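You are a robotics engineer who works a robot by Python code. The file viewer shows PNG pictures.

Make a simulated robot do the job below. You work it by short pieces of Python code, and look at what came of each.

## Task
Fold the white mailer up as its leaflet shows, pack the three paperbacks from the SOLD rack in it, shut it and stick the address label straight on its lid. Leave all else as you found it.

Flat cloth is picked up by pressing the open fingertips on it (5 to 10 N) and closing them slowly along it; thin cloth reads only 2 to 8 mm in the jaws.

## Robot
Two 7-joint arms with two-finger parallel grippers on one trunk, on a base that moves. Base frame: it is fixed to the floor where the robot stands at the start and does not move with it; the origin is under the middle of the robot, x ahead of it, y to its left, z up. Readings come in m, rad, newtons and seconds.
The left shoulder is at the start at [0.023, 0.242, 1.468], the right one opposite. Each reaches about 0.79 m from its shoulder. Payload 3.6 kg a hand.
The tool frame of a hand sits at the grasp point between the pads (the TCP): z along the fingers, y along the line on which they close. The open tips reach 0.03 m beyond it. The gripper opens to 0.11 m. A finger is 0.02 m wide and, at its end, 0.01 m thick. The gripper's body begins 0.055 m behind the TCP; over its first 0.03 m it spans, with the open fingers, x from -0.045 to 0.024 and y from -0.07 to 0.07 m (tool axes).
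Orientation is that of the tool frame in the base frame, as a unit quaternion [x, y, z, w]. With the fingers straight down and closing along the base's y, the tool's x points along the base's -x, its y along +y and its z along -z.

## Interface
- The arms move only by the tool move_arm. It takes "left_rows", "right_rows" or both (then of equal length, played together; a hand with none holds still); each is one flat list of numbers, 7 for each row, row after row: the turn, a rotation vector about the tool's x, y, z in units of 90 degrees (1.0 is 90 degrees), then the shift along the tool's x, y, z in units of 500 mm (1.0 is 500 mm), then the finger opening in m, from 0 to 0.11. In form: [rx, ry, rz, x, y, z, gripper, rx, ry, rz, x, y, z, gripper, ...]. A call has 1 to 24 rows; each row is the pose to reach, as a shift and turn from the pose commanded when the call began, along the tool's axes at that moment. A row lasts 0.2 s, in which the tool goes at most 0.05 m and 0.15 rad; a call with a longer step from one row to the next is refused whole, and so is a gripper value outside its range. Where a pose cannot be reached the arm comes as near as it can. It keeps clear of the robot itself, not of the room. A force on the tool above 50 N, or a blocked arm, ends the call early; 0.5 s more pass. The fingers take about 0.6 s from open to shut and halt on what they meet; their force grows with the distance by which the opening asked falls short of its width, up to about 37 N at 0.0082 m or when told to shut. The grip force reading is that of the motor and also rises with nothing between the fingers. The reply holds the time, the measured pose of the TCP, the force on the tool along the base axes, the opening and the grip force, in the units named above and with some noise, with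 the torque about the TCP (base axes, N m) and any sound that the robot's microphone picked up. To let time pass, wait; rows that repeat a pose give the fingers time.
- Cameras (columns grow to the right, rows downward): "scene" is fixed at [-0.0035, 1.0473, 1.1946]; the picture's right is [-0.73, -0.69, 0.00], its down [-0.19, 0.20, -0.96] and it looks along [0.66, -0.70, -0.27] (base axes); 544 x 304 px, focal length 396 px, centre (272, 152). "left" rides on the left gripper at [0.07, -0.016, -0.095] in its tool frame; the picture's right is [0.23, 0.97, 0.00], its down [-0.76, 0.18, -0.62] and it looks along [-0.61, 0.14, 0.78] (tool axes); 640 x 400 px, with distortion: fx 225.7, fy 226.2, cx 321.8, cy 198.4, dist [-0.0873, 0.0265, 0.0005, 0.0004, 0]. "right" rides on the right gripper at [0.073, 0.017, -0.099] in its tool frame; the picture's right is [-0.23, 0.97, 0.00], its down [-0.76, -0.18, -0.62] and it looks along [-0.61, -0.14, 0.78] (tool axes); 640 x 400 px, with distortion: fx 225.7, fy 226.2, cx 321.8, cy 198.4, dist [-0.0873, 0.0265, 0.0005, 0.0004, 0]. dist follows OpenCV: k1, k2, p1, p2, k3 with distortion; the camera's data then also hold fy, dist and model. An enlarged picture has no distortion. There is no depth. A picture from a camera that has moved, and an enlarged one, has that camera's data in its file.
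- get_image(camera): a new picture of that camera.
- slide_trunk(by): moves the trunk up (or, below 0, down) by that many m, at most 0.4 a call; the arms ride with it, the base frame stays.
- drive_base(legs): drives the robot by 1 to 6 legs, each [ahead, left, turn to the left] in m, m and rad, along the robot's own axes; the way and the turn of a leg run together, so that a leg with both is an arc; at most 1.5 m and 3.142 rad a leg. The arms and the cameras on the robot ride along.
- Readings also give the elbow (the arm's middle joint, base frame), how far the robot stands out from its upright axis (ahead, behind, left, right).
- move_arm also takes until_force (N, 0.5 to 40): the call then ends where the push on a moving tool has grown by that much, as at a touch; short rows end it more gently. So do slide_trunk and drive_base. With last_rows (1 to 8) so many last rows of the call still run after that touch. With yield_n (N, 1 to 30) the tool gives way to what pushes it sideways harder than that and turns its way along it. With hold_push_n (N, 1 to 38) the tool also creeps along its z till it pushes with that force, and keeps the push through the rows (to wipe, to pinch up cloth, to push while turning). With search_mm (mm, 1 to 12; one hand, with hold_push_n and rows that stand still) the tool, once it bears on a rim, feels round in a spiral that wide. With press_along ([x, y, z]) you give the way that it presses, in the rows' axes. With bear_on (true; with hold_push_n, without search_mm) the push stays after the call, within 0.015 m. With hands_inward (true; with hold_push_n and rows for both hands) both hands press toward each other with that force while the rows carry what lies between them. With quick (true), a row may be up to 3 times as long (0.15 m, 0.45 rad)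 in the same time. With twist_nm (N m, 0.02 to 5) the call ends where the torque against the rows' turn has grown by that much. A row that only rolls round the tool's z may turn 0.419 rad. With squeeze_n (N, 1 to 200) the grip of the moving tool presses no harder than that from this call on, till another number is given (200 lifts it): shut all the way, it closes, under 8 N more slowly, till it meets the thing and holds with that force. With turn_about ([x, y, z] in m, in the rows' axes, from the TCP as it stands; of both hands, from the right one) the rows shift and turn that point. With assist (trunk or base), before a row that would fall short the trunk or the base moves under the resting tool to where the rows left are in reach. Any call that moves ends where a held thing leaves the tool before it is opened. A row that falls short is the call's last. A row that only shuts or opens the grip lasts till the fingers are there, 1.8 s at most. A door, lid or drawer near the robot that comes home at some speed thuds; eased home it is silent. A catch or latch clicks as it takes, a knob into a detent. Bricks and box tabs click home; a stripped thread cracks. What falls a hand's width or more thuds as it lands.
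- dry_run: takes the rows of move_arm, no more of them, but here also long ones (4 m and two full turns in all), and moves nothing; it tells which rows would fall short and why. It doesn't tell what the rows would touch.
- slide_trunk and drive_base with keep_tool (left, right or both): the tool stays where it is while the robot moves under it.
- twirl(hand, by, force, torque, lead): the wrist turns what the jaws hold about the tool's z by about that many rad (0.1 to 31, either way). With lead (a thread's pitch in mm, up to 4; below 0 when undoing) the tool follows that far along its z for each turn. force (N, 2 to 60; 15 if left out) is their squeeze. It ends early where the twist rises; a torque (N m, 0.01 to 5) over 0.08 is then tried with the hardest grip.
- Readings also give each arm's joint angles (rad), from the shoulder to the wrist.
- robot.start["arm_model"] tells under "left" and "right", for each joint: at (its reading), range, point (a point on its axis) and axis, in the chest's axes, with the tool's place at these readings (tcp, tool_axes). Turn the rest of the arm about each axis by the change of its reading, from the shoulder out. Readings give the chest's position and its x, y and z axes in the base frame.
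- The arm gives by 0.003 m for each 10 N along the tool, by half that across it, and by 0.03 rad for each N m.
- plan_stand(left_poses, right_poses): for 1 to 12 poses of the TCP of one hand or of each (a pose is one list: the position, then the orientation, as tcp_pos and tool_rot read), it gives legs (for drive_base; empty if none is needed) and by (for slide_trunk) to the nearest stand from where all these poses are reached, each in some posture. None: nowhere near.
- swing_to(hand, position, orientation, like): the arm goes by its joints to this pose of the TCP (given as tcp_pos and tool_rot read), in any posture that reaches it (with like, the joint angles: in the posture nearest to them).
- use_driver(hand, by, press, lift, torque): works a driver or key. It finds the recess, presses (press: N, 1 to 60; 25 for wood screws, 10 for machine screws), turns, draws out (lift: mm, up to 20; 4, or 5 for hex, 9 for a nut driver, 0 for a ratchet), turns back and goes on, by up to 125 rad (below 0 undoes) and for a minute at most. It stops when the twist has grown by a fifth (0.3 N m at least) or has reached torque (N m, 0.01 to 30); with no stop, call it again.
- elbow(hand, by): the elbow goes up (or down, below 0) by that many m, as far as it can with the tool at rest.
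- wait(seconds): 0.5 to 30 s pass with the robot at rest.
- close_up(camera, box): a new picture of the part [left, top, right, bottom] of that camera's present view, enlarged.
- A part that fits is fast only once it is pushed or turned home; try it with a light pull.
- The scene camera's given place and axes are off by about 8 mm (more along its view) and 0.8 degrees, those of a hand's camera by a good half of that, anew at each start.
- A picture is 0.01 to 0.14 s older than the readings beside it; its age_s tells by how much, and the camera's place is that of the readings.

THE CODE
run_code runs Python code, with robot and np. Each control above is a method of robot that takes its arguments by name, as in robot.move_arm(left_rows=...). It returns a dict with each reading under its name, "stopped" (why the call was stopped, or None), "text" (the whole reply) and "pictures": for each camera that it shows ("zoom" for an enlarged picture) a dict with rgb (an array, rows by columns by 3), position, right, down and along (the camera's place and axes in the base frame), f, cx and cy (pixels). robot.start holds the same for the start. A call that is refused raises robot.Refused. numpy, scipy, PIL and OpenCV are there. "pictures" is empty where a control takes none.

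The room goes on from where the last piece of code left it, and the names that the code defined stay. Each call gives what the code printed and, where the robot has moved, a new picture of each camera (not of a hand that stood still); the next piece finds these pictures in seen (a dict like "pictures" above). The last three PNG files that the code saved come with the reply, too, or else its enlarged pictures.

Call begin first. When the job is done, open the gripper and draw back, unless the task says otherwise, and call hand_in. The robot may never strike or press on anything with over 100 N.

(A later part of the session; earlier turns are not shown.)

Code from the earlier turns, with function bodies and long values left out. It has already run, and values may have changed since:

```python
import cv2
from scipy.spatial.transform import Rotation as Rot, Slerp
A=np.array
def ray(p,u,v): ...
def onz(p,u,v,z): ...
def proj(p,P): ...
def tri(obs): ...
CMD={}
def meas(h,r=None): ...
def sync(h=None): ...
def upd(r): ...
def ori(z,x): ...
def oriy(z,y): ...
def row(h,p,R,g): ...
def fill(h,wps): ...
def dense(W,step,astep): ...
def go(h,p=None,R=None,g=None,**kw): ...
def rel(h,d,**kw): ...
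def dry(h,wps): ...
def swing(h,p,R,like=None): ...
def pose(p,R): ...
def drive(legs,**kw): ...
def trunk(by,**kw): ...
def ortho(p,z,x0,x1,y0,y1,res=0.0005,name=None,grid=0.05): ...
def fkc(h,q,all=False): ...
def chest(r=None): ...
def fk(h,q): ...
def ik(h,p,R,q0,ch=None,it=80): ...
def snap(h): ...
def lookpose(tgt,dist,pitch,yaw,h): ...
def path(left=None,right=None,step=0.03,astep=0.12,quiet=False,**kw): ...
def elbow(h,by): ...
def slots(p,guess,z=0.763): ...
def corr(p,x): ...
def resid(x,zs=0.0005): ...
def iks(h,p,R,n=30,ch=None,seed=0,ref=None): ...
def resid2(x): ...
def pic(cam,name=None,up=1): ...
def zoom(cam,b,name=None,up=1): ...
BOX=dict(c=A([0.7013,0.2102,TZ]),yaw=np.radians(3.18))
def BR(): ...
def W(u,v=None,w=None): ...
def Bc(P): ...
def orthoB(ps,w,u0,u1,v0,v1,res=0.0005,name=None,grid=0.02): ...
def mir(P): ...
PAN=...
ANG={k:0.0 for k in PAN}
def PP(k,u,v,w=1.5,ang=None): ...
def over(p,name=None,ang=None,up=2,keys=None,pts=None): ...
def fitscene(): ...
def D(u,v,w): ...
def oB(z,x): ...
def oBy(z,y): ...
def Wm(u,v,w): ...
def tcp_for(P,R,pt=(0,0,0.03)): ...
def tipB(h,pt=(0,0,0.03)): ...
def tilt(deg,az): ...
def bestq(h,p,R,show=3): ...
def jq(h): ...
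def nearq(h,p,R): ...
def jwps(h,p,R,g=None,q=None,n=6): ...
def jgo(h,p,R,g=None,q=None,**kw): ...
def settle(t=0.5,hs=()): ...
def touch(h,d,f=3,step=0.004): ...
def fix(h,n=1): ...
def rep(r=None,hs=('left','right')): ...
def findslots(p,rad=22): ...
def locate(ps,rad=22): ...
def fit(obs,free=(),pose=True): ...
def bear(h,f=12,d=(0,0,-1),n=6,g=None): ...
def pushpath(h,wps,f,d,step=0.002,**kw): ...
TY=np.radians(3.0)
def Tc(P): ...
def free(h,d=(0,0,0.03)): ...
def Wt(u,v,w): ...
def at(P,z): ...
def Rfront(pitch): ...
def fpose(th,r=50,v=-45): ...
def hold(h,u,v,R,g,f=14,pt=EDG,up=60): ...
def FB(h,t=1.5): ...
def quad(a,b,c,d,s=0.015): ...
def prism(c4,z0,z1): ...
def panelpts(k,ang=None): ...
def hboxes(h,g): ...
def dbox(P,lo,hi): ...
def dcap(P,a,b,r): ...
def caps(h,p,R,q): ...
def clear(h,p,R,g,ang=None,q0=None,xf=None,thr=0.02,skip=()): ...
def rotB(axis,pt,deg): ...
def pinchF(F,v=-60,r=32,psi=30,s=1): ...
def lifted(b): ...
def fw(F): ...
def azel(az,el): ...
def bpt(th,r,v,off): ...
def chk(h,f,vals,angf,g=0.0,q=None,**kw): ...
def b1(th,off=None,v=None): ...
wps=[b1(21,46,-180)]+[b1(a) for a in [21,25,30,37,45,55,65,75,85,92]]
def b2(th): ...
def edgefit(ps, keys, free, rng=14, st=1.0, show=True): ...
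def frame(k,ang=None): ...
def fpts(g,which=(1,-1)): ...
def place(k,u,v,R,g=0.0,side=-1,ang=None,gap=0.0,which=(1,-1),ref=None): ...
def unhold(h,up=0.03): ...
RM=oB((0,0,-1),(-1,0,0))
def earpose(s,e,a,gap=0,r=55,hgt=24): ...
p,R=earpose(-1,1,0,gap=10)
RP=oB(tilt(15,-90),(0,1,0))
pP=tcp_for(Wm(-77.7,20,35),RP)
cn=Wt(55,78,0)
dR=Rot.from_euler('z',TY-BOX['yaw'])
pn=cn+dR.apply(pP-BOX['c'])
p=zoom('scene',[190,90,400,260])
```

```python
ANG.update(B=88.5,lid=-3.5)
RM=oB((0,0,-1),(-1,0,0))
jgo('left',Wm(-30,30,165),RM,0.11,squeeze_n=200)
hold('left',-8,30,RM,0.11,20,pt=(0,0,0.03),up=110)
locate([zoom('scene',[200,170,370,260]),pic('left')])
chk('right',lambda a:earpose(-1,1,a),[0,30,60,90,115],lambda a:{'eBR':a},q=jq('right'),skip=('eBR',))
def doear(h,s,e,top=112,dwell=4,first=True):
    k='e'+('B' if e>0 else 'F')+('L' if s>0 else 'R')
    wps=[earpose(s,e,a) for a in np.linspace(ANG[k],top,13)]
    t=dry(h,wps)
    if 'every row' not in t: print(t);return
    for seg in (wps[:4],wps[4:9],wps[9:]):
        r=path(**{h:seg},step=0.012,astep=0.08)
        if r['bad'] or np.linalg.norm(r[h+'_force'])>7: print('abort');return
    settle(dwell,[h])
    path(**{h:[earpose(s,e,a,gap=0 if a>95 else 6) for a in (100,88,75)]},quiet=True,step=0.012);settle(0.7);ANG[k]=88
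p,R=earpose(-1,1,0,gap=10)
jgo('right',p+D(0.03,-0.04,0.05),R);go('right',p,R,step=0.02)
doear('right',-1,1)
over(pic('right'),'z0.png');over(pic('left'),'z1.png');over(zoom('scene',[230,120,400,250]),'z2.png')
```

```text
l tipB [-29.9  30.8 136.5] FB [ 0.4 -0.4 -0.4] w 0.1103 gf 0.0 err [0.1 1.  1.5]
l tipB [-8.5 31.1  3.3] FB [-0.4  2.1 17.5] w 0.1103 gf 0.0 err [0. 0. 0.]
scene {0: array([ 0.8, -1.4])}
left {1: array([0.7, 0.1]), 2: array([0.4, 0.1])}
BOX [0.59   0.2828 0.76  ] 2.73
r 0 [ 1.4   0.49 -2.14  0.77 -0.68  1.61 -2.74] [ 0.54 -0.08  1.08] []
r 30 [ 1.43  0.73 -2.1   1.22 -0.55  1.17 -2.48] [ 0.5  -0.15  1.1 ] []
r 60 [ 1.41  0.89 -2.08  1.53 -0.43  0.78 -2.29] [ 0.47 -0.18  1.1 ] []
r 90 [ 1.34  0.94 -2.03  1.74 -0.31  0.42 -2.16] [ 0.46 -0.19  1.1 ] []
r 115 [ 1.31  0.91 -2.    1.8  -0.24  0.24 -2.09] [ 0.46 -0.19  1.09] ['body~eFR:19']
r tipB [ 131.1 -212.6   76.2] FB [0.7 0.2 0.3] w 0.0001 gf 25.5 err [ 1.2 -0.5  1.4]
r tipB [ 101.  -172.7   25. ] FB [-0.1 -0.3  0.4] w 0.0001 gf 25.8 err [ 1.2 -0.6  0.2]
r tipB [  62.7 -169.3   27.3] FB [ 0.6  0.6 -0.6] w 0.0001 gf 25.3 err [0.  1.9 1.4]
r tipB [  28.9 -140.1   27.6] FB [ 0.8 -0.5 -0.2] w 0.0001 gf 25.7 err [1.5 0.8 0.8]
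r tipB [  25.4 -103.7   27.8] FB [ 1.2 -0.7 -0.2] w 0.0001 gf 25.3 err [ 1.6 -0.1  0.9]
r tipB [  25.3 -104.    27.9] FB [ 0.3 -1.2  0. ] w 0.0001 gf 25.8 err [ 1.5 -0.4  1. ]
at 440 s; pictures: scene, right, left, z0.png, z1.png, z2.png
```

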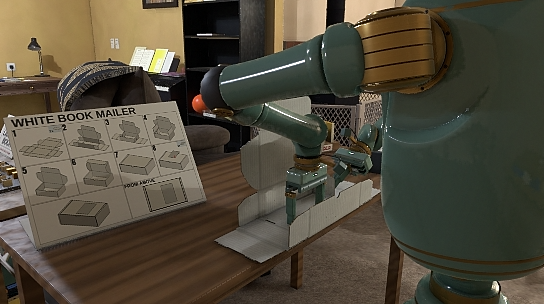

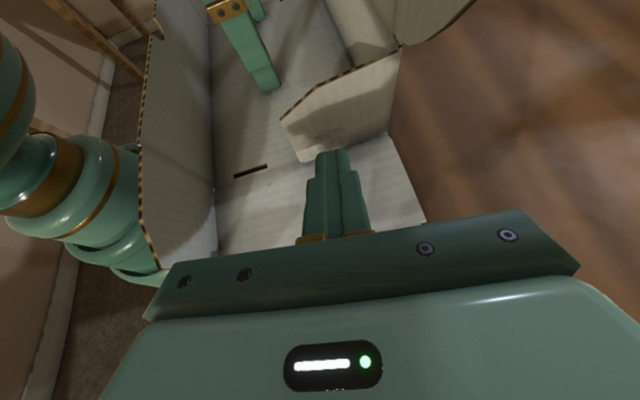

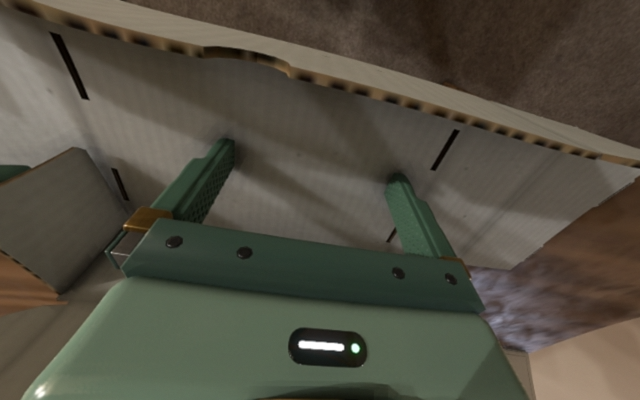

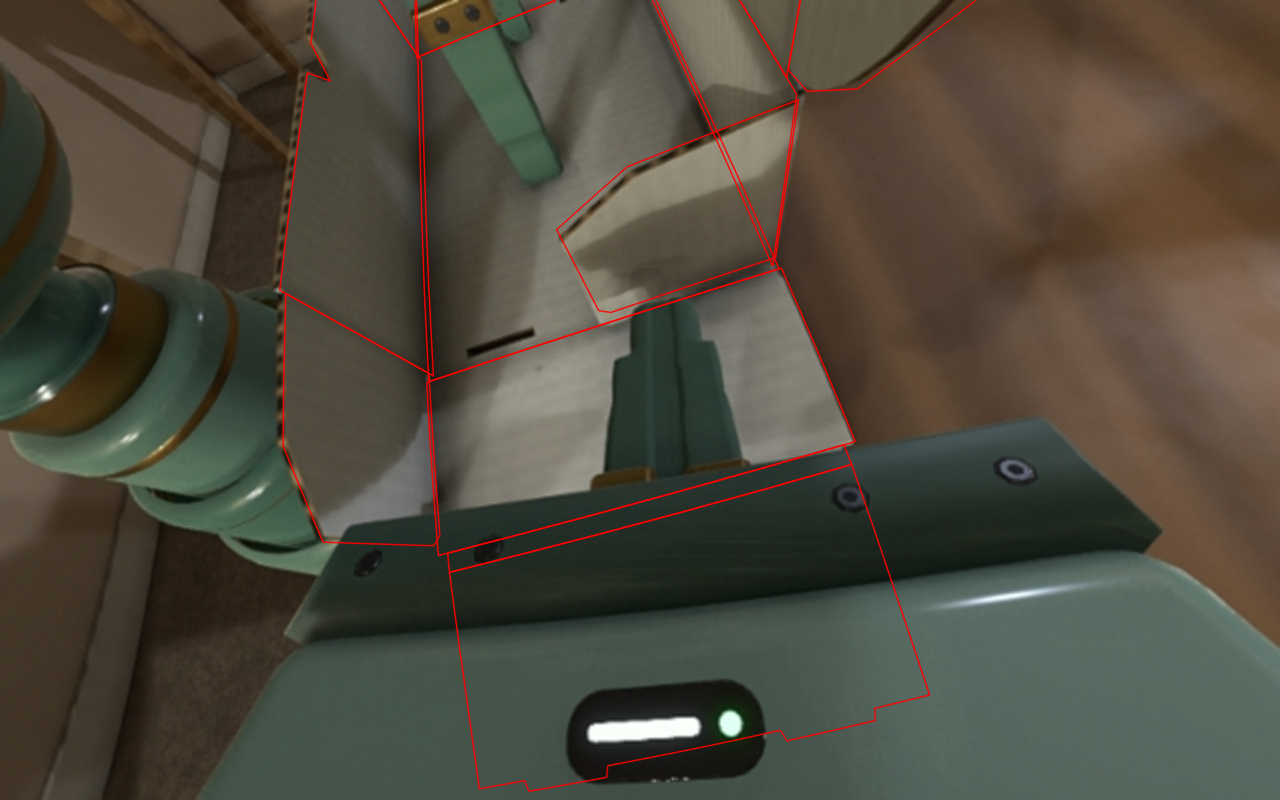

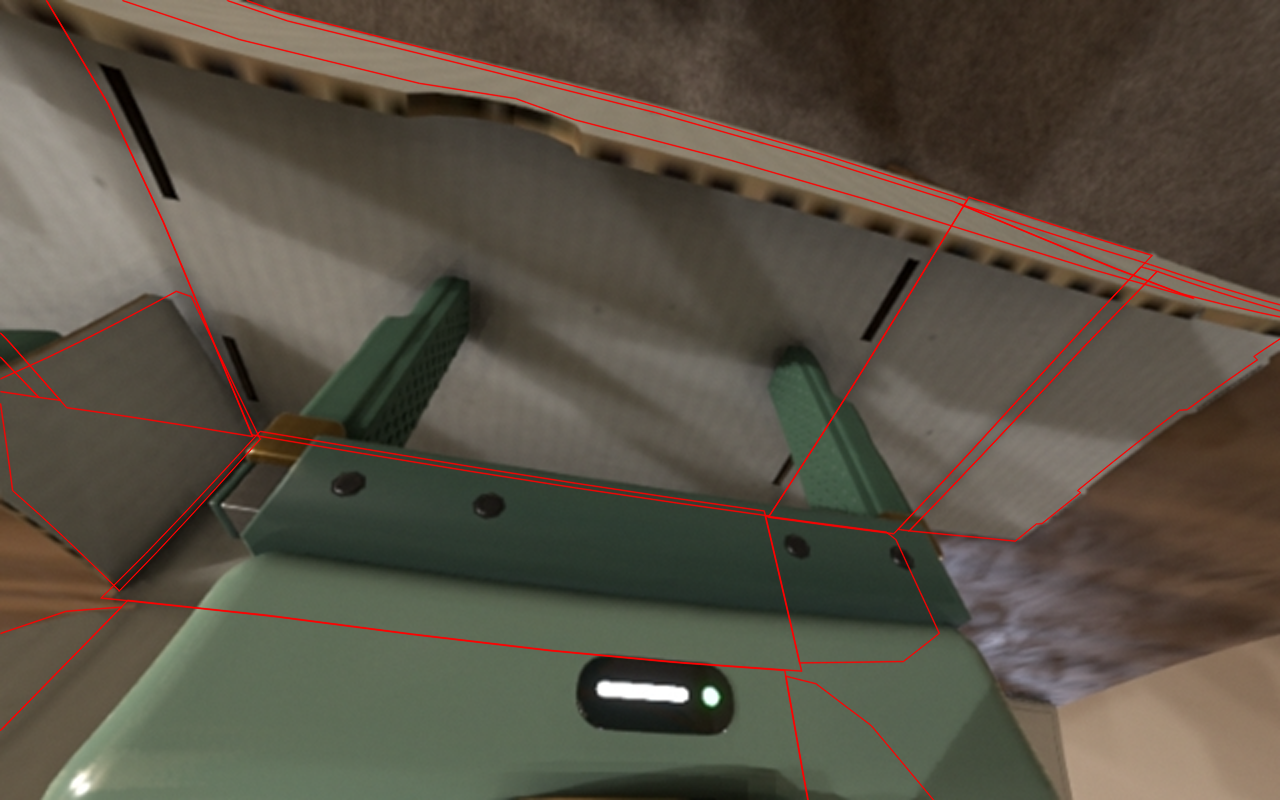

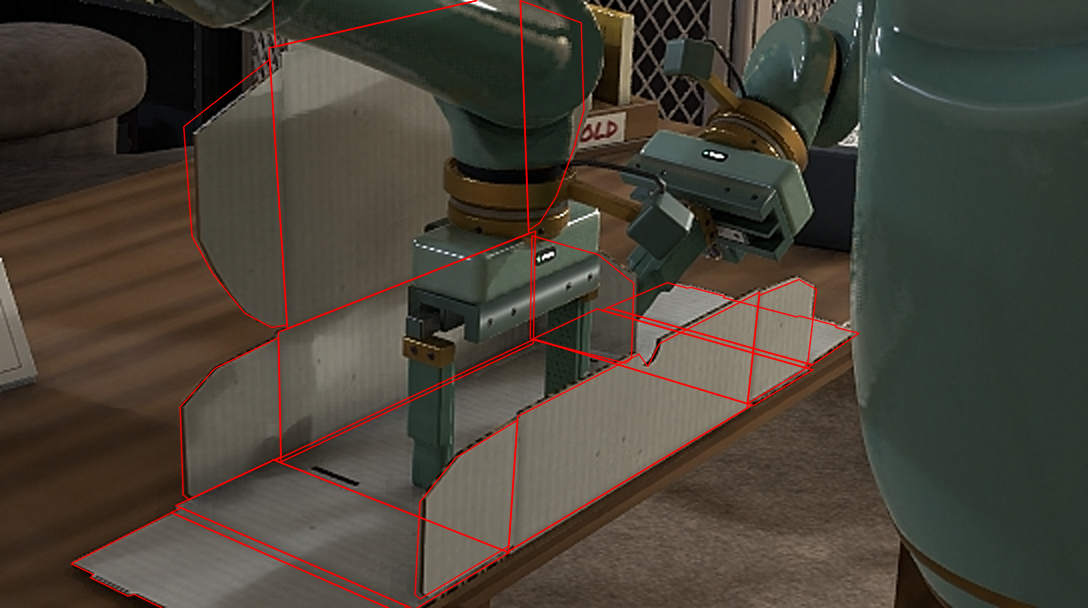

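```python
ANG.update(F=90.3,B=89.5,eBR=80)
doear('right',-1,1,top=115,dwell=3)
go('right',CMD['right'][0]+D(0,-0.09,0.04),quiet=True)
p,R=earpose(-1,-1,0,gap=10)
chk('right',lambda a:earpose(-1,-1,a),[0,30,60,90,115],lambda a:{'eFR':a},q=jq('right'),skip=('eFR',))
path(right=[(Wm(-20,-260,95),None),(p+D(-0.02,-0.05,0.045),R),(p+D(-0.01,-0.01,0.005),R),(p,R)])
doear('right',-1,-1,top=117,dwell=4)
over(pic('right'),'z0.png');over(pic('left'),'z1.png')
```

```text
r tipB [  22.6 -125.4   26.6] FB [0.8 0.7 0.2] w 0.0001 gf 25.7 err [0.1 1.2 0.6]
r tipB [  23.  -110.8   26. ] FB [-0.1 -0.4  0.8] w 0.0001 gf 25.3 err [ 0.9  0.  -0.1]
r tipB [  24.2 -101.3   26.7] FB [-0.4 -0.7  0.8] w 0.0001 gf 25.7 err [ 0.3 -0.2  0.6]
r tipB [  24.7 -101.5   26.8] FB [-0.7 -0.3  0. ] w 0.0001 gf 25.5 err [ 0.8 -0.3  0.7]
r 0 [ 1.05  1.29 -1.9   2.05 -0.34  0.3  -2.31] [ 0.35 -0.25  1.1 ] []
r 30 [ 1.18  1.21 -1.97  1.94 -0.42  0.41 -2.23] [ 0.38 -0.24  1.1 ] []
r 60 [ 1.26  1.1  -2.    1.86 -0.46  0.46 -2.17] [ 0.41 -0.22  1.1 ] []
r 90 [ 1.31  0.99 -2.02  1.81 -0.49  0.49 -2.13] [ 0.44 -0.2   1.09] []
r 115 [ 1.34  0.92 -2.04  1.79 -0.51  0.5  -2.11] [ 0.46 -0.19  1.09] []
r tipB [ -99.9 -170.5   24.7] FB [ 0.1 -0.3 -0.1] w 0.0001 gf 25.4 err [ 0.1  1.4 -1. ]
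r tipB [ -59.8 -170.6   26. ] FB [-1.   0.6  0.5] w 0.0001 gf 26.0 err [0.4 0.  0.5]
r tipB [ -23.1 -135.7   26.2] FB [-0.8 -1.8  0.5] w 0.0001 gf 25.2 err [1.5 0.3 0.9]
r tipB [ -20.4 -101.    26.7] FB [ 0.9 -0.6  0. ] w 0.0001 gf 25.4 err [2.7 0.3 1.4]
r tipB [ -20.6 -101.    26.8] FB [ 0.5 -0.4  1. ] w 0.0001 gf 25.4 err [2.5 0.3 1.5]
at 462 s; pictures: scene, right, z0.png, z1.png
```

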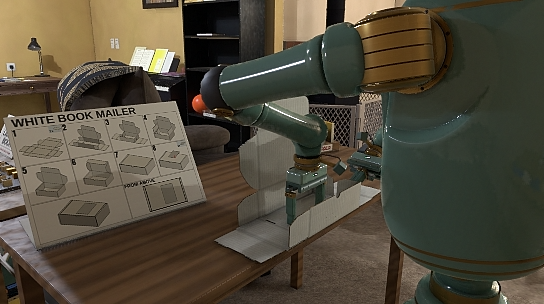

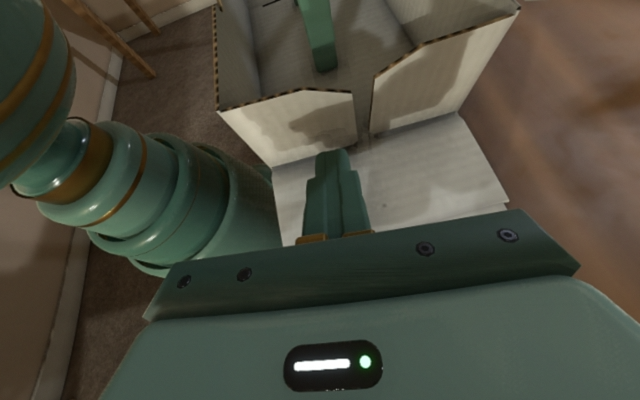

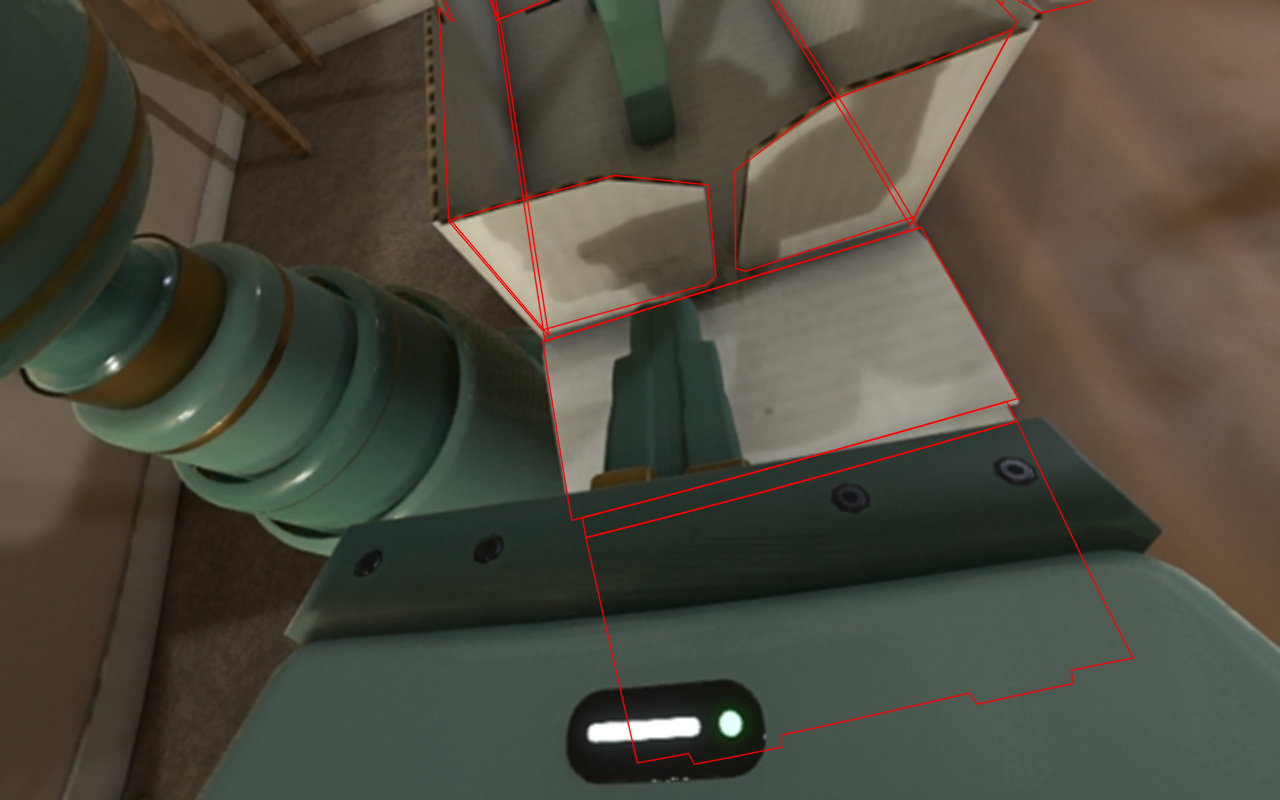

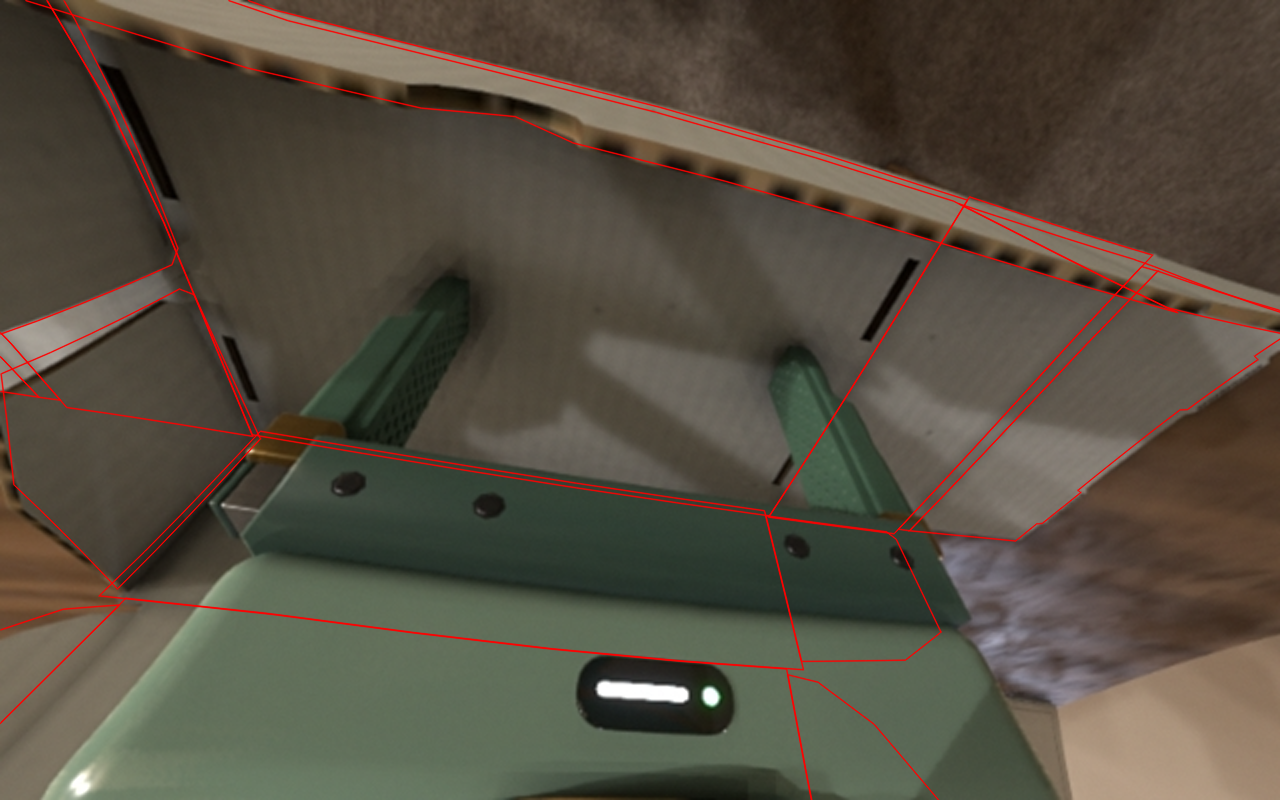

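```python
ANG.update(F=89.5,B=87.5,eBR=87,eFR=88)
go('right',CMD['right'][0]+D(0,-0.07,0.08),quiet=True)
unhold('left',0.03);go('left',Wm(-15,30,150),quiet=True)
jgo('left',Wm(-30,250,150),oB(azel(-90,50),(0,0,1)),0.0)
print(jq('left'),jq('right'))
pM=tcp_for(Wm(-8,-22,3),RM);q=nearq('right',pM,RM);print(clear('right',pM,RM,0.11,q0=q));bestq('right',pM,RM)
for e in (1,-1):
    k='eBL' if e>0 else 'eFL'
    chk('left',lambda a:earpose(1,e,a),[0,30,60,90,115],lambda a:{k:a},q=jq('left'),skip=(k,))
```

```text
l tipB [-9.4 30.4  2.2] FB [-0.7 -0.1  3.6] w 0.1103 gf 0.2 err [0. 0. 0.]
l tipB [-29.  232.1 127.6] FB [-0.1  0.3  0. ] w 0.0 gf 28.6 err [0.9 1.4 0.5]
[ 1.567  1.438 -1.861  2.206  2.154 -0.895  2.318] [ 1.676  1.307 -2.208  1.943 -0.625  0.75  -2.089]
(array([ 1.2763,  0.296 , -1.707 ,  1.7623,  1.6051, -1.6854,  1.9975]), ['f+~base:2', 'f-~base:2'])
   0.84 [ 1.2   0.3  -1.62  1.76  1.59 -1.77  2.  ] [ 0.54 -0.02  1.03]
   0.99 [ 1.52  0.23 -1.99  1.76  1.65 -1.38  1.98] [ 0.57 -0.    1.1 ]
   1.07 [ 0.62  0.13 -0.94  1.76  1.45 -2.48  1.96] [0.43 0.03 0.91]
l 0 [ 1.13  0.7  -1.46  1.04  2.83 -1.54  1.64] [0.49 0.7  1.04] ['lim[ 1.13  0.7  -1.46  1.04  2.83 -1.54  1.64]']
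l 30 [ 1.04  0.9  -1.45  1.4   2.7  -1.15  1.65] [0.44 0.75 1.04] []
l 60 [ 0.95  1.02 -1.46  1.68  2.55 -0.76  1.68] [0.41 0.78 1.05] []
l 90 [ 0.96  1.04 -1.57  1.86  2.31 -0.37  1.8 ] [0.4  0.78 1.05] []
l 115 [ 1.09  0.99 -1.75  1.91  2.13 -0.15  1.96] [0.43 0.77 1.06] ['body~eFL:19']
l 0 [ 0.48  1.31 -1.35  2.15  2.43 -0.17  1.37] [0.31 0.82 1.08] []
l 30 [ 0.67  1.27 -1.43  2.06  2.42 -0.31  1.5 ] [0.34 0.82 1.08] []
l 60 [ 0.81  1.18 -1.5   1.98  2.37 -0.39  1.64] [0.36 0.8  1.06] []
l 90 [ 0.91  1.08 -1.55  1.92  2.31 -0.45  1.75] [0.39 0.79 1.05] []
l 115 [ 0.96  1.01 -1.59  1.9   2.28 -0.49  1.8 ] [0.41 0.78 1.05] []
at 470 s; pictures: scene, right, left
```

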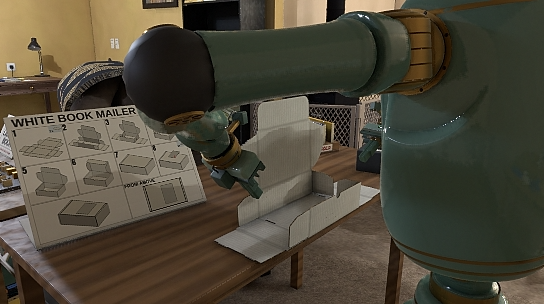

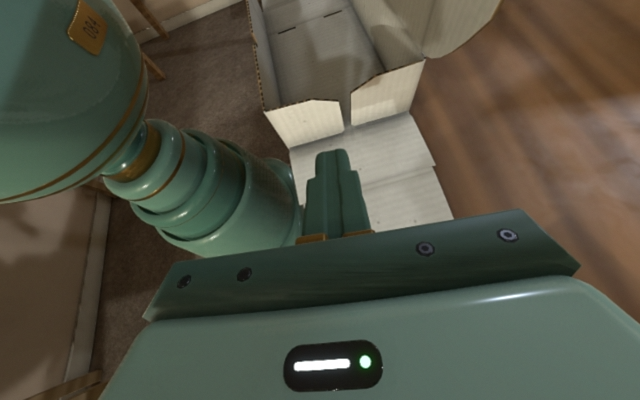

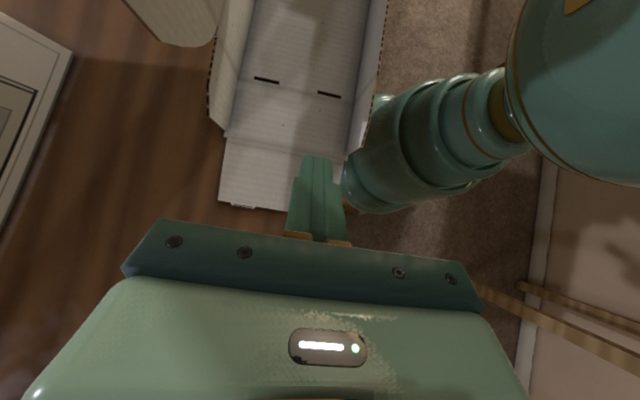

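```python
go('right',Wm(-40,-240,190),quiet=True)
pa=Wm(-40,-220,200);jgo('right',pa,RM,0.11,q=ik('right',pa,RM,[1.2,0.3,-1.62,1.76,1.59,-1.77,2.])[0]);print(jq('right'))
go('right',Wm(-15,-22,150),quiet=True);settle()
locate([zoom('scene',[200,170,370,260]),pic('left'),pic('right')])
hold('right',-8,-22,RM,0.11,20,pt=(0,0,0.03),up=110)
locate([zoom('scene',[200,170,370,260]),pic('left'),pic('right')])
p,R=earpose(1,1,0,gap=10)
wps=jwps('left',p+D(0.02,0.04,0.05),R)+[(p,R)]+[earpose(1,1,a) for a in range(0,116,10)]
print(dry('left',wps))
print(clear('left',p+D(0.02,0.04,0.05),R,0.0))
```

```text
r tipB [ -15.5 -214.5  183. ] FB [-1.5  0.8  0.2] w 0.1096 gf 0.0 err [0. 0. 0.]
  >> ['right hand out of reach, approached as far as the arm can: row 16 (row 16: joint 4 at its end (1 is at the shoulder); short by 0.001 m and 0.087 rad)']
Traceback (most recent call last):
  File "code64", line 2, in <module>
    pa=Wm(-40,-220,200);jgo('right',pa,RM,0.11,q=ik('right',pa,RM,[1.2,0.3,-1.62,1.76,1.59,-1.77,2.])[0]);print(jq('right'))
                        ~~~^^^^^^^^^^^^^^^^^^^^^^^^^^^^^^^^^^^^^^^^^^^^^^^^^^^^^^^^^^^^^^^^^^^^^^^^^^^^^^
  File "code22", line 21, in jgo
    if r['bad']: raise Exception('jgo failed')
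                 ^^^^^^^^^^^^^^^^^^^^^^^^^^^^^
Exception: jgo failed
at 475 s; pictures: scene, right
```

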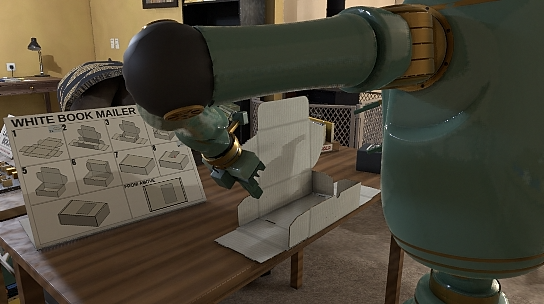

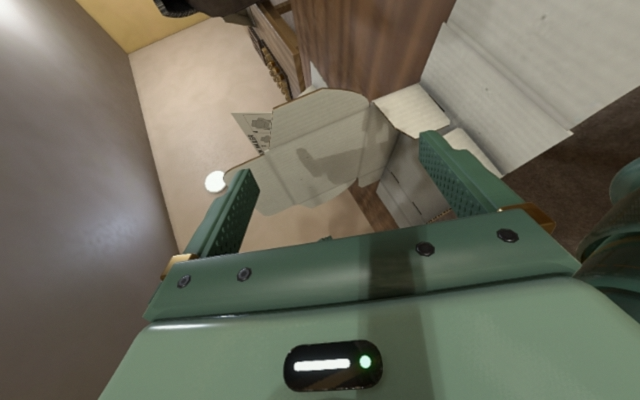

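```python
def owps(h,p,R,g,k,n=8,start=None):
    p0,R0=start or CMD[h][:2];z0=R0.apply([0,0,1]);z1=R.apply([0,0,1]);ax=np.cross(z0,z1);s=np.linalg.norm(ax)
    sw=ax/s*np.arctan2(s,z0@z1) if s>1e-6 else np.zeros(3)
    ph=((Rot.from_rotvec(sw)*R0).inv()*R).as_rotvec()[2]
    if k: ph-=np.sign(ph)*2*np.pi
    return [(p0+(A(p)-p0)*t,Rot.from_rotvec(sw*t)*R0*Rot.from_rotvec([0,0,ph*t]),g) for t in np.arange(1,n+1)/n]
def jgo(h,p,R,g=None,then=(),**kw):
    msg=[]
    for k in (0,1):
        w=owps(h,p,R,g,k);t=dry(h,w+list(then))
        if 'every row' in t:
            r=path(**{h:w},step=0.045,astep=0.145,**kw)
            if r['bad']: raise Exception('jgo failed')
            return r
        msg.append(t)
    raise Exception(str(msg))
print(jq('right'),meas('right')[1].as_matrix().round(2))
pa=Wm(-30,-170,170);pb=Wm(-15,-22,150)
for k in (0,1): print(dry('right',owps('right',pa,RM,0.11,k)+[(pb,),(tcp_for(Wm(-8,-22,3),RM),)]))
```

```text
[ 1.723  1.599 -2.372  2.499  2.241  0.417 -2.878] [[ 0.59 -0.35  0.73]
 [-0.8  -0.15  0.58]
 [-0.1  -0.92 -0.37]]
right hand would fall short: row 1, 2, 3, 4, 5, 6, 7, 8, 9, 10 (row 1: joint 4, 7 at its end (1 is at the shoulder); short by 0.006 m and 0.209 rad; another posture of the arm reaches the last pose; with assist the robot looks for a place from which the rows are in reach)
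right hand would fall short: row 1, 2, 3, 4, 5, 6, 7, 8, 9, 10 (row 1: joint 4 at its end (1 is at the shoulder); short by 0.006 m and 0.349 rad; another posture of the arm reaches the last pose; with assist the robot looks for a place from which the rows are in reach)
at 475 s; pictures: scene
```

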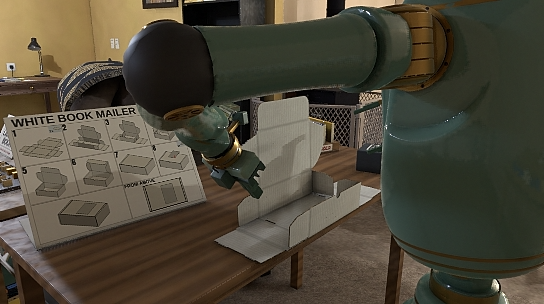

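```python
def swingchk(h,p,R,like,g=None,do=True):
    q1,e=ik(h,p,R,like);q0=jq(h);bad=[];g=CMD[h][2] if g is None else g;P=[]
    if e>1e-3: raise Exception('no ik')
    for t in np.linspace(0,1,11):
        q=q0+(q1-q0)*t;pp,RR,_=fk(h,q);P.append(pp)
        o=[s for s in clear(h,pp,Rot.from_matrix(RR),g,q0=q,thr=0.04)[1] if not s.startswith('lim')]
        if o: bad.append((round(t,1),o))
    print('swing range',A(P).min(0).round(2),A(P).max(0).round(2),bad)
    if do and not bad: swing(h,p,R,like=q1);return True
    if do: raise Exception('swing not clear')
go('right',[0.66,-0.06,1.02],quiet=True);print(jq('right'))
swingchk('right',[0.58,-0.05,0.98],RM,[1.2,0.3,-1.62,1.76,1.59,-1.77,2.])
```

```text
[ 1.714  1.686 -1.89   2.129  2.524 -0.258 -2.531]
swing range [ 0.57 -0.06  0.97] [0.66 0.01 1.02] []
r tipB [ -26.2 -331.2  190.2] FB [0.7 0.2 0. ] w 0.1096 gf 0.0 err [-0.4  0.8  0.2]
[1.557, 1.326, -1.44, 2.211, 2.14, -1.916, 1.452]
at 480 s; pictures: scene, right
```

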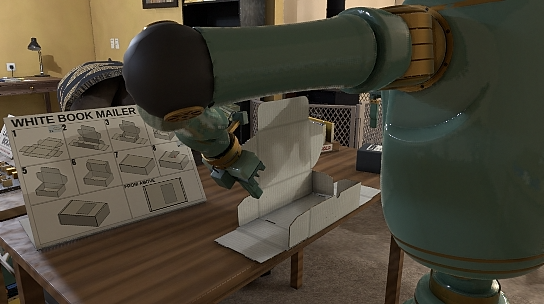

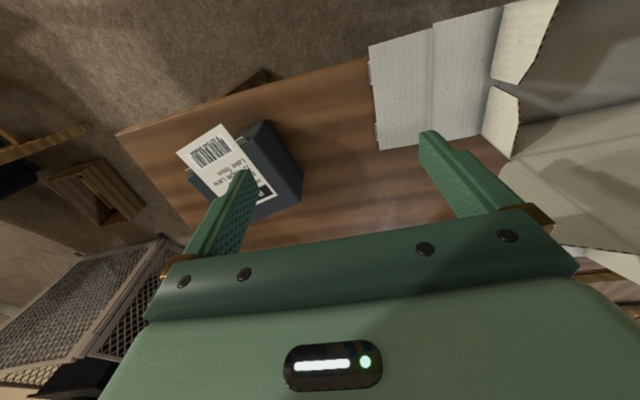

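```python
path(right=[(Wm(-25,-200,150),),(Wm(-15,-22,150),)],quiet=True);settle()
locate([zoom('scene',[200,170,370,260]),pic('left'),pic('right')])
hold('right',-8,-22,RM,0.11,20,pt=(0,0,0.03),up=110)
locate([zoom('scene',[200,170,370,260]),pic('left'),pic('right')])
p,R=earpose(1,1,0,gap=10)
wps=owps('left',p+D(0.02,0.04,0.05),R,0,0)+[(p,R)]+[earpose(1,1,a) for a in range(0,116,10)]
print(dry('left',wps))
print(clear('left',p+D(0.02,0.04,0.05),R,0.0))
```

```text
scene {0: array([-0.3, -1. ]), 2: array([ 1.7, -0.6])}
left {0: array([-2.1, -0. ]), 1: array([-2.4, -0.3])}
right {0: array([-3.5, -1.6]), 1: array([-3.1, -1.8]), 2: array([-1.8, -1.1]), 3: array([-2.8, -1.1])}
BOX [0.5884 0.2817 0.76  ] 3.04
r tipB [ -8.4 -21.3   1.7] FB [-0.5 -4.1 18.3] w 0.1095 gf 0.2 err [0. 0. 0.]
scene {0: array([ 1.7, -0.2])}
left {0: array([-0.2,  1.1]), 1: array([-0.2,  1.2])}
right {1: array([ 0.4, -1.2]), 3: array([-0.1, -0.8])}
BOX [0.5887 0.2817 0.76  ] 3.02
every row is in reach
(array([ 1.1305,  0.7002, -1.26  ,  0.9301,  2.8323, -1.8086,  1.7973]), ['lim[ 1.13  0.7  -1.26  0.93  2.83 -1.81  1.8 ]'])
at 488 s; pictures: scene, right, 549_zoom.png, 556_zoom.png
```

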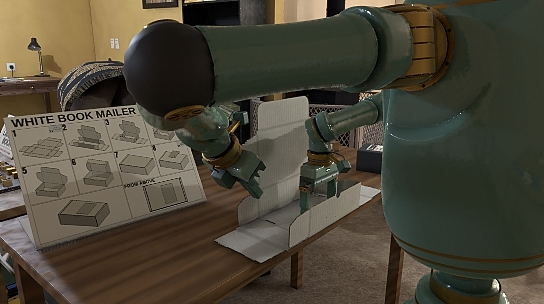

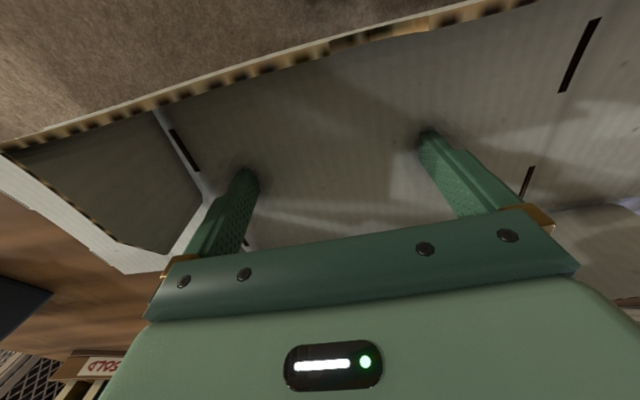

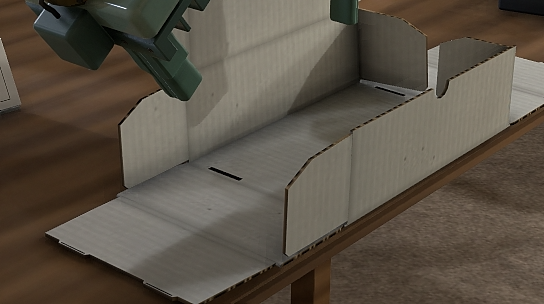

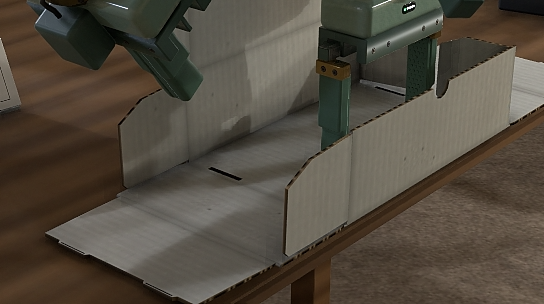

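```python
go('left',CMD['left'][0]+D(0,0.02,0),quiet=True)
jgo('left',p+D(0.02,0.045,0.05),R,0.0);go('left',p,R,step=0.02)
doear('left',1,1,top=117,dwell=4)
over(pic('left'),'z2.png')
go('left',CMD['left'][0]+D(0,0.09,0.04),quiet=True)
p,R=earpose(1,-1,0,gap=10)
path(left=[(Wm(-20,260,95),None),(p+D(-0.02,0.05,0.045),R),(p+D(-0.01,0.01,0.005),R),(p,R)])
doear('left',1,-1,top=117,dwell=4)
over(pic('right'),'z0.png');over(pic('left'),'z1.png')
```

```text
l tipB [122.  215.7  74.1] FB [-0.2  0.1  0. ] w 0.0 gf 27.9 err [ 1.8 -1.1 -0.6]
l tipB [101.8 171.9  24.4] FB [-0.  -0.1  1.4] w 0.0 gf 28.3 err [ 1.6 -0.1 -0.1]
l tipB [ 62.  170.9  25.1] FB [ 1.6  1.2 -0.5] w 0.0 gf 28.2 err [ 0.2 -0.  -0.9]
l tipB [ 27.9 138.1  26.7] FB [-0.7  0.1 -0.3] w 0.0 gf 28.5 err [ 1.6  0.5 -0.9]
l tipB [ 25.6 100.5  27.4] FB [ 0.   0.7 -0.5] w 0.0 gf 28.3 err [ 0.4  1.1 -0.3]
l tipB [ 25.3 100.5  27.5] FB [-0.4  0.5  0.4] w 0.0 gf 28.6 err [ 0.1  1.1 -0.2]
l tipB [-99.6 171.1  26.5] FB [-0.6 -0.8  1.1] w 0.0 gf 28.0 err [ 1.2 -0.8  1.1]
l tipB [-60.3 170.9  25.9] FB [-0.9 -0.9  0.1] w 0.0 gf 28.3 err [0.4 0.1 0.3]
l tipB [-23.9 137.   25.6] FB [0.  0.9 1.7] w 0.0 gf 28.4 err [ 1.1  1.  -0.3]
l tipB [-22.7 102.1  26.8] FB [ 0.6  1.2 -0.2] w 0.0 gf 28.3 err [0.8 1.  0.8]
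l tipB [-22.7 102.3  26.8] FB [0.5 1.1 0.8] w 0.0 gf 28.9 err [0.7 1.2 0.8]
at 517 s; pictures: scene, left, z2.png, z0.png, z1.png
```

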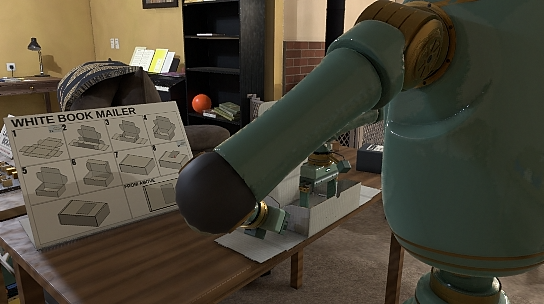

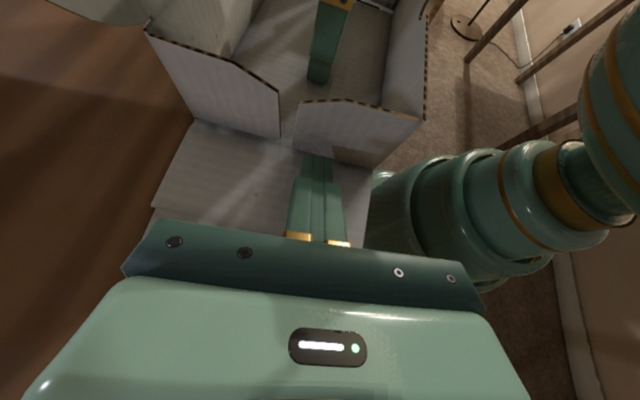

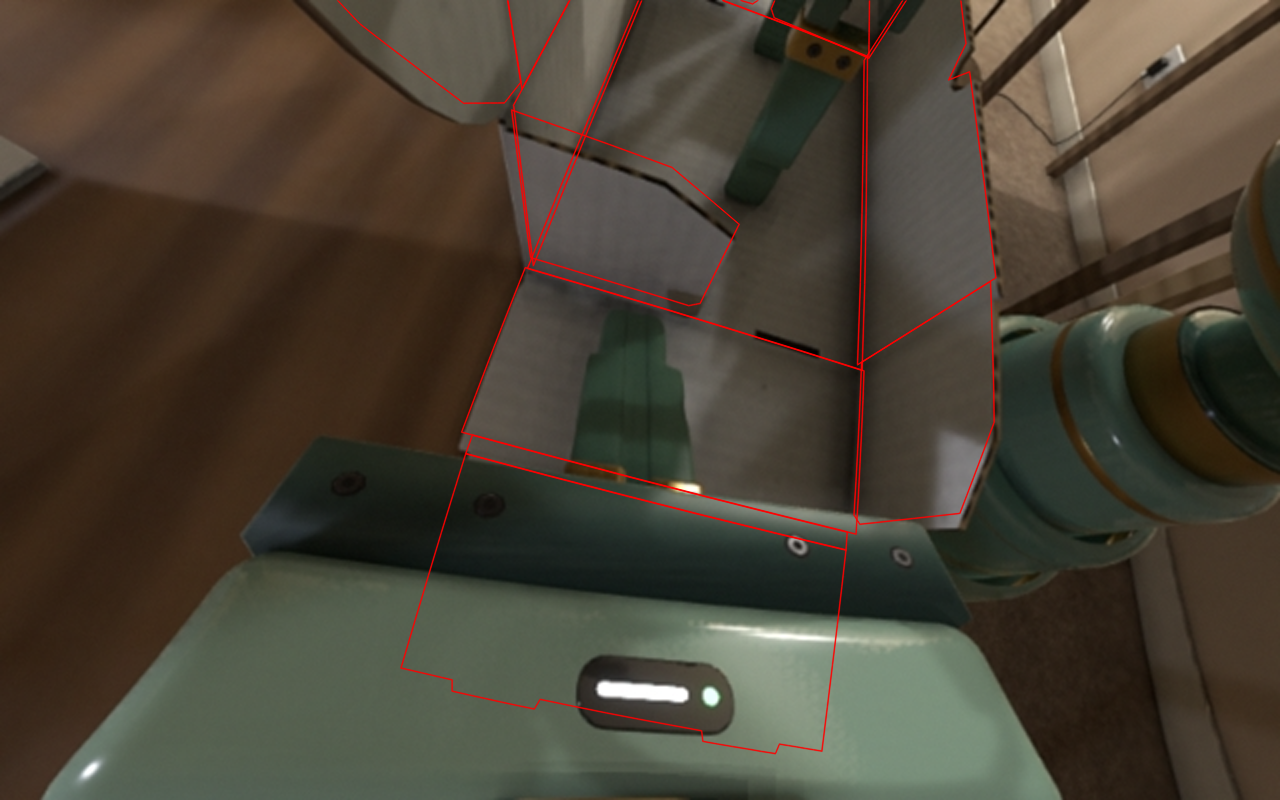

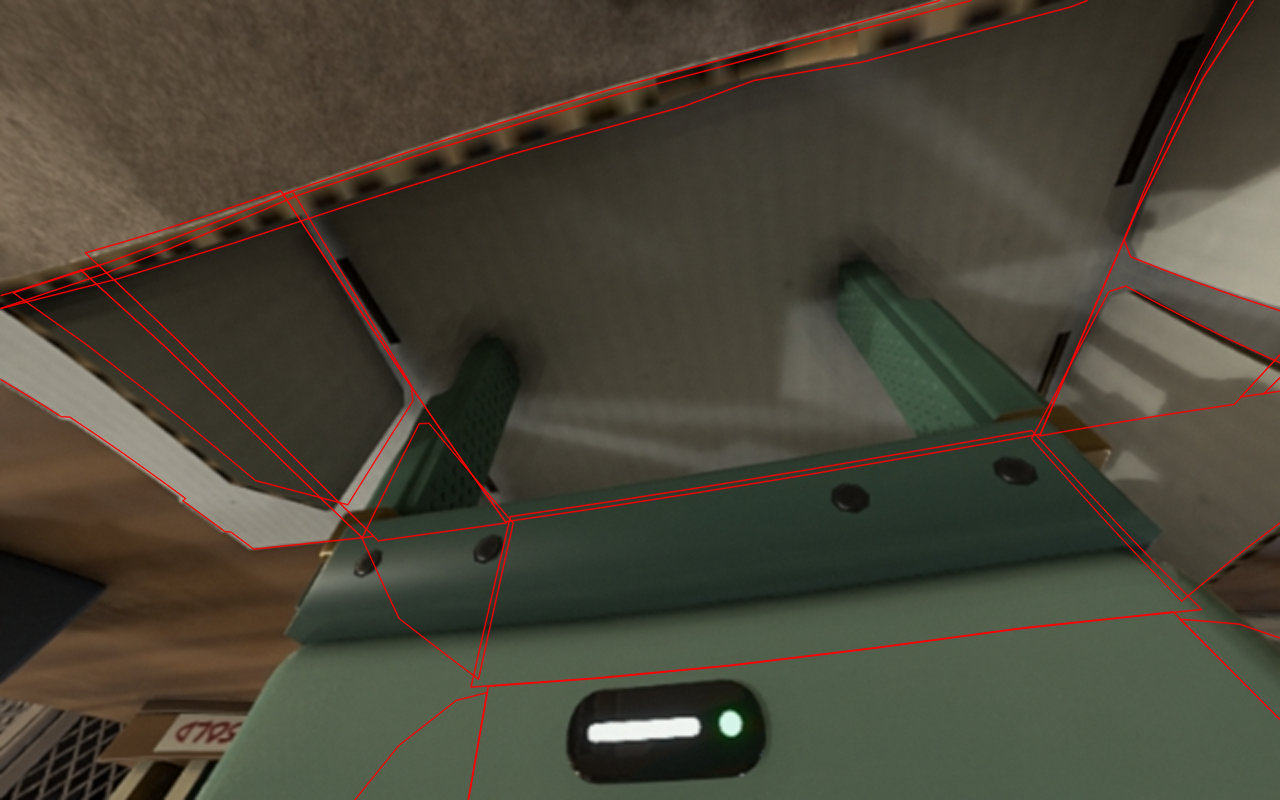

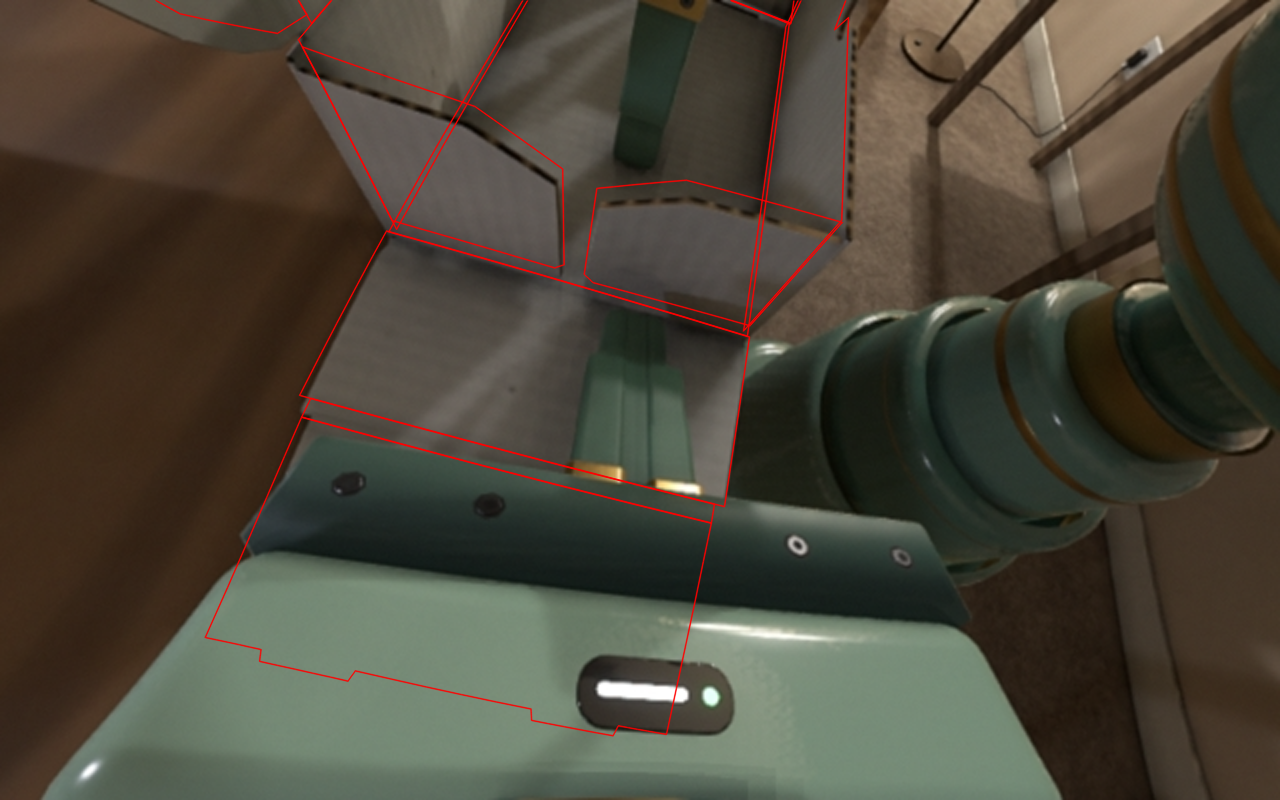

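```python
ANG.update(eBL=87,eFL=87,F=89,B=87)
def sidepose(s,a,gap=0):
    k='s'+('L' if s>0 else 'R')
    az=-s*np.interp(a,[0,22,45,70,90],[30,32,55,80,90]);el=np.interp(a,[0,22,45,90],[15,12,18,25]);u=np.interp(a,[0,24,45,70,90],[-70,-70,-50,-20,-5])
    R=oB(azel(az,el),(0,0,1))
    return place(k,u,s*np.interp(a,[0,90],[178,172]),R,ang={k:a},gap=gap)
go('left',CMD['left'][0]+D(0,0.08,0.06),quiet=True)
p,R=sidepose(1,0,gap=6);print(Bc(p+R.apply([0,0,0.03]))*1000,[Tc(c) for c in p+R.apply([[x,y,0.03] for x in(-.01,.01) for y in (-.01,.01)])])
chk('left',lambda a:sidepose(1,a),[0,12,24,35,45,60,75,90],lambda a:{'sL':a},q=jq('left'),skip=('sL',))
pre=(p+D(-0.05,0.02,0.0),R);pre2=(p+D(-0.06,0.03,0.09),R)
print(clear('left',*pre2,0.0))
print(dry('left',owps('left',*pre2,0,0,4)+[pre,(p,R)]+[sidepose(1,a) for a in range(0,91,10)]))
```

```text
[-70.     178.     -19.9954] [array([-13. , 265.7, -29.7]), array([-23. , 248.4, -29.7]), array([ -8.6, 263.2, -10.3]), array([-18.6, 245.8, -10.3])]
l 0 [-0.63  0.29 -0.14  1.93  2.48 -0.31  0.86] [0.08 0.61 0.95] ['f-~tL:2']
l 12 [-0.64  0.31 -0.14  1.96  2.5  -0.34  0.87] [0.08 0.62 0.96] []
l 24 [-0.64  0.38 -0.15  1.99  2.51 -0.34  0.9 ] [0.08 0.64 0.96] []
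l 35 [-0.53  0.67 -0.27  2.03  2.49 -0.27  1.05] [0.14 0.71 0.98] []
l 45 [-0.35  0.9  -0.43  2.03  2.5  -0.26  1.18] [0.2  0.76 1.  ] []
l 60 [ 0.05  1.07 -0.73  1.97  2.51 -0.43  1.39] [0.27 0.79 1.02] []
l 75 [ 0.39  1.06 -0.96  1.87  2.46 -0.66  1.61] [0.33 0.79 1.03] []
l 90 [ 0.57  1.   -1.06  1.81  2.4  -0.81  1.76] [0.36 0.77 1.02] ['f+~eFL:1', 'f-~eFL:3', 'f-~eBL:3']
(array([-0.9849,  0.4301, -0.0362,  2.2706,  2.7751, -0.2726,  0.6188]), ['lim[-0.98  0.43 -0.04  2.27  2.78 -0.27  0.62]'])
every row is in reach
at 518 s; pictures: scene, left
```

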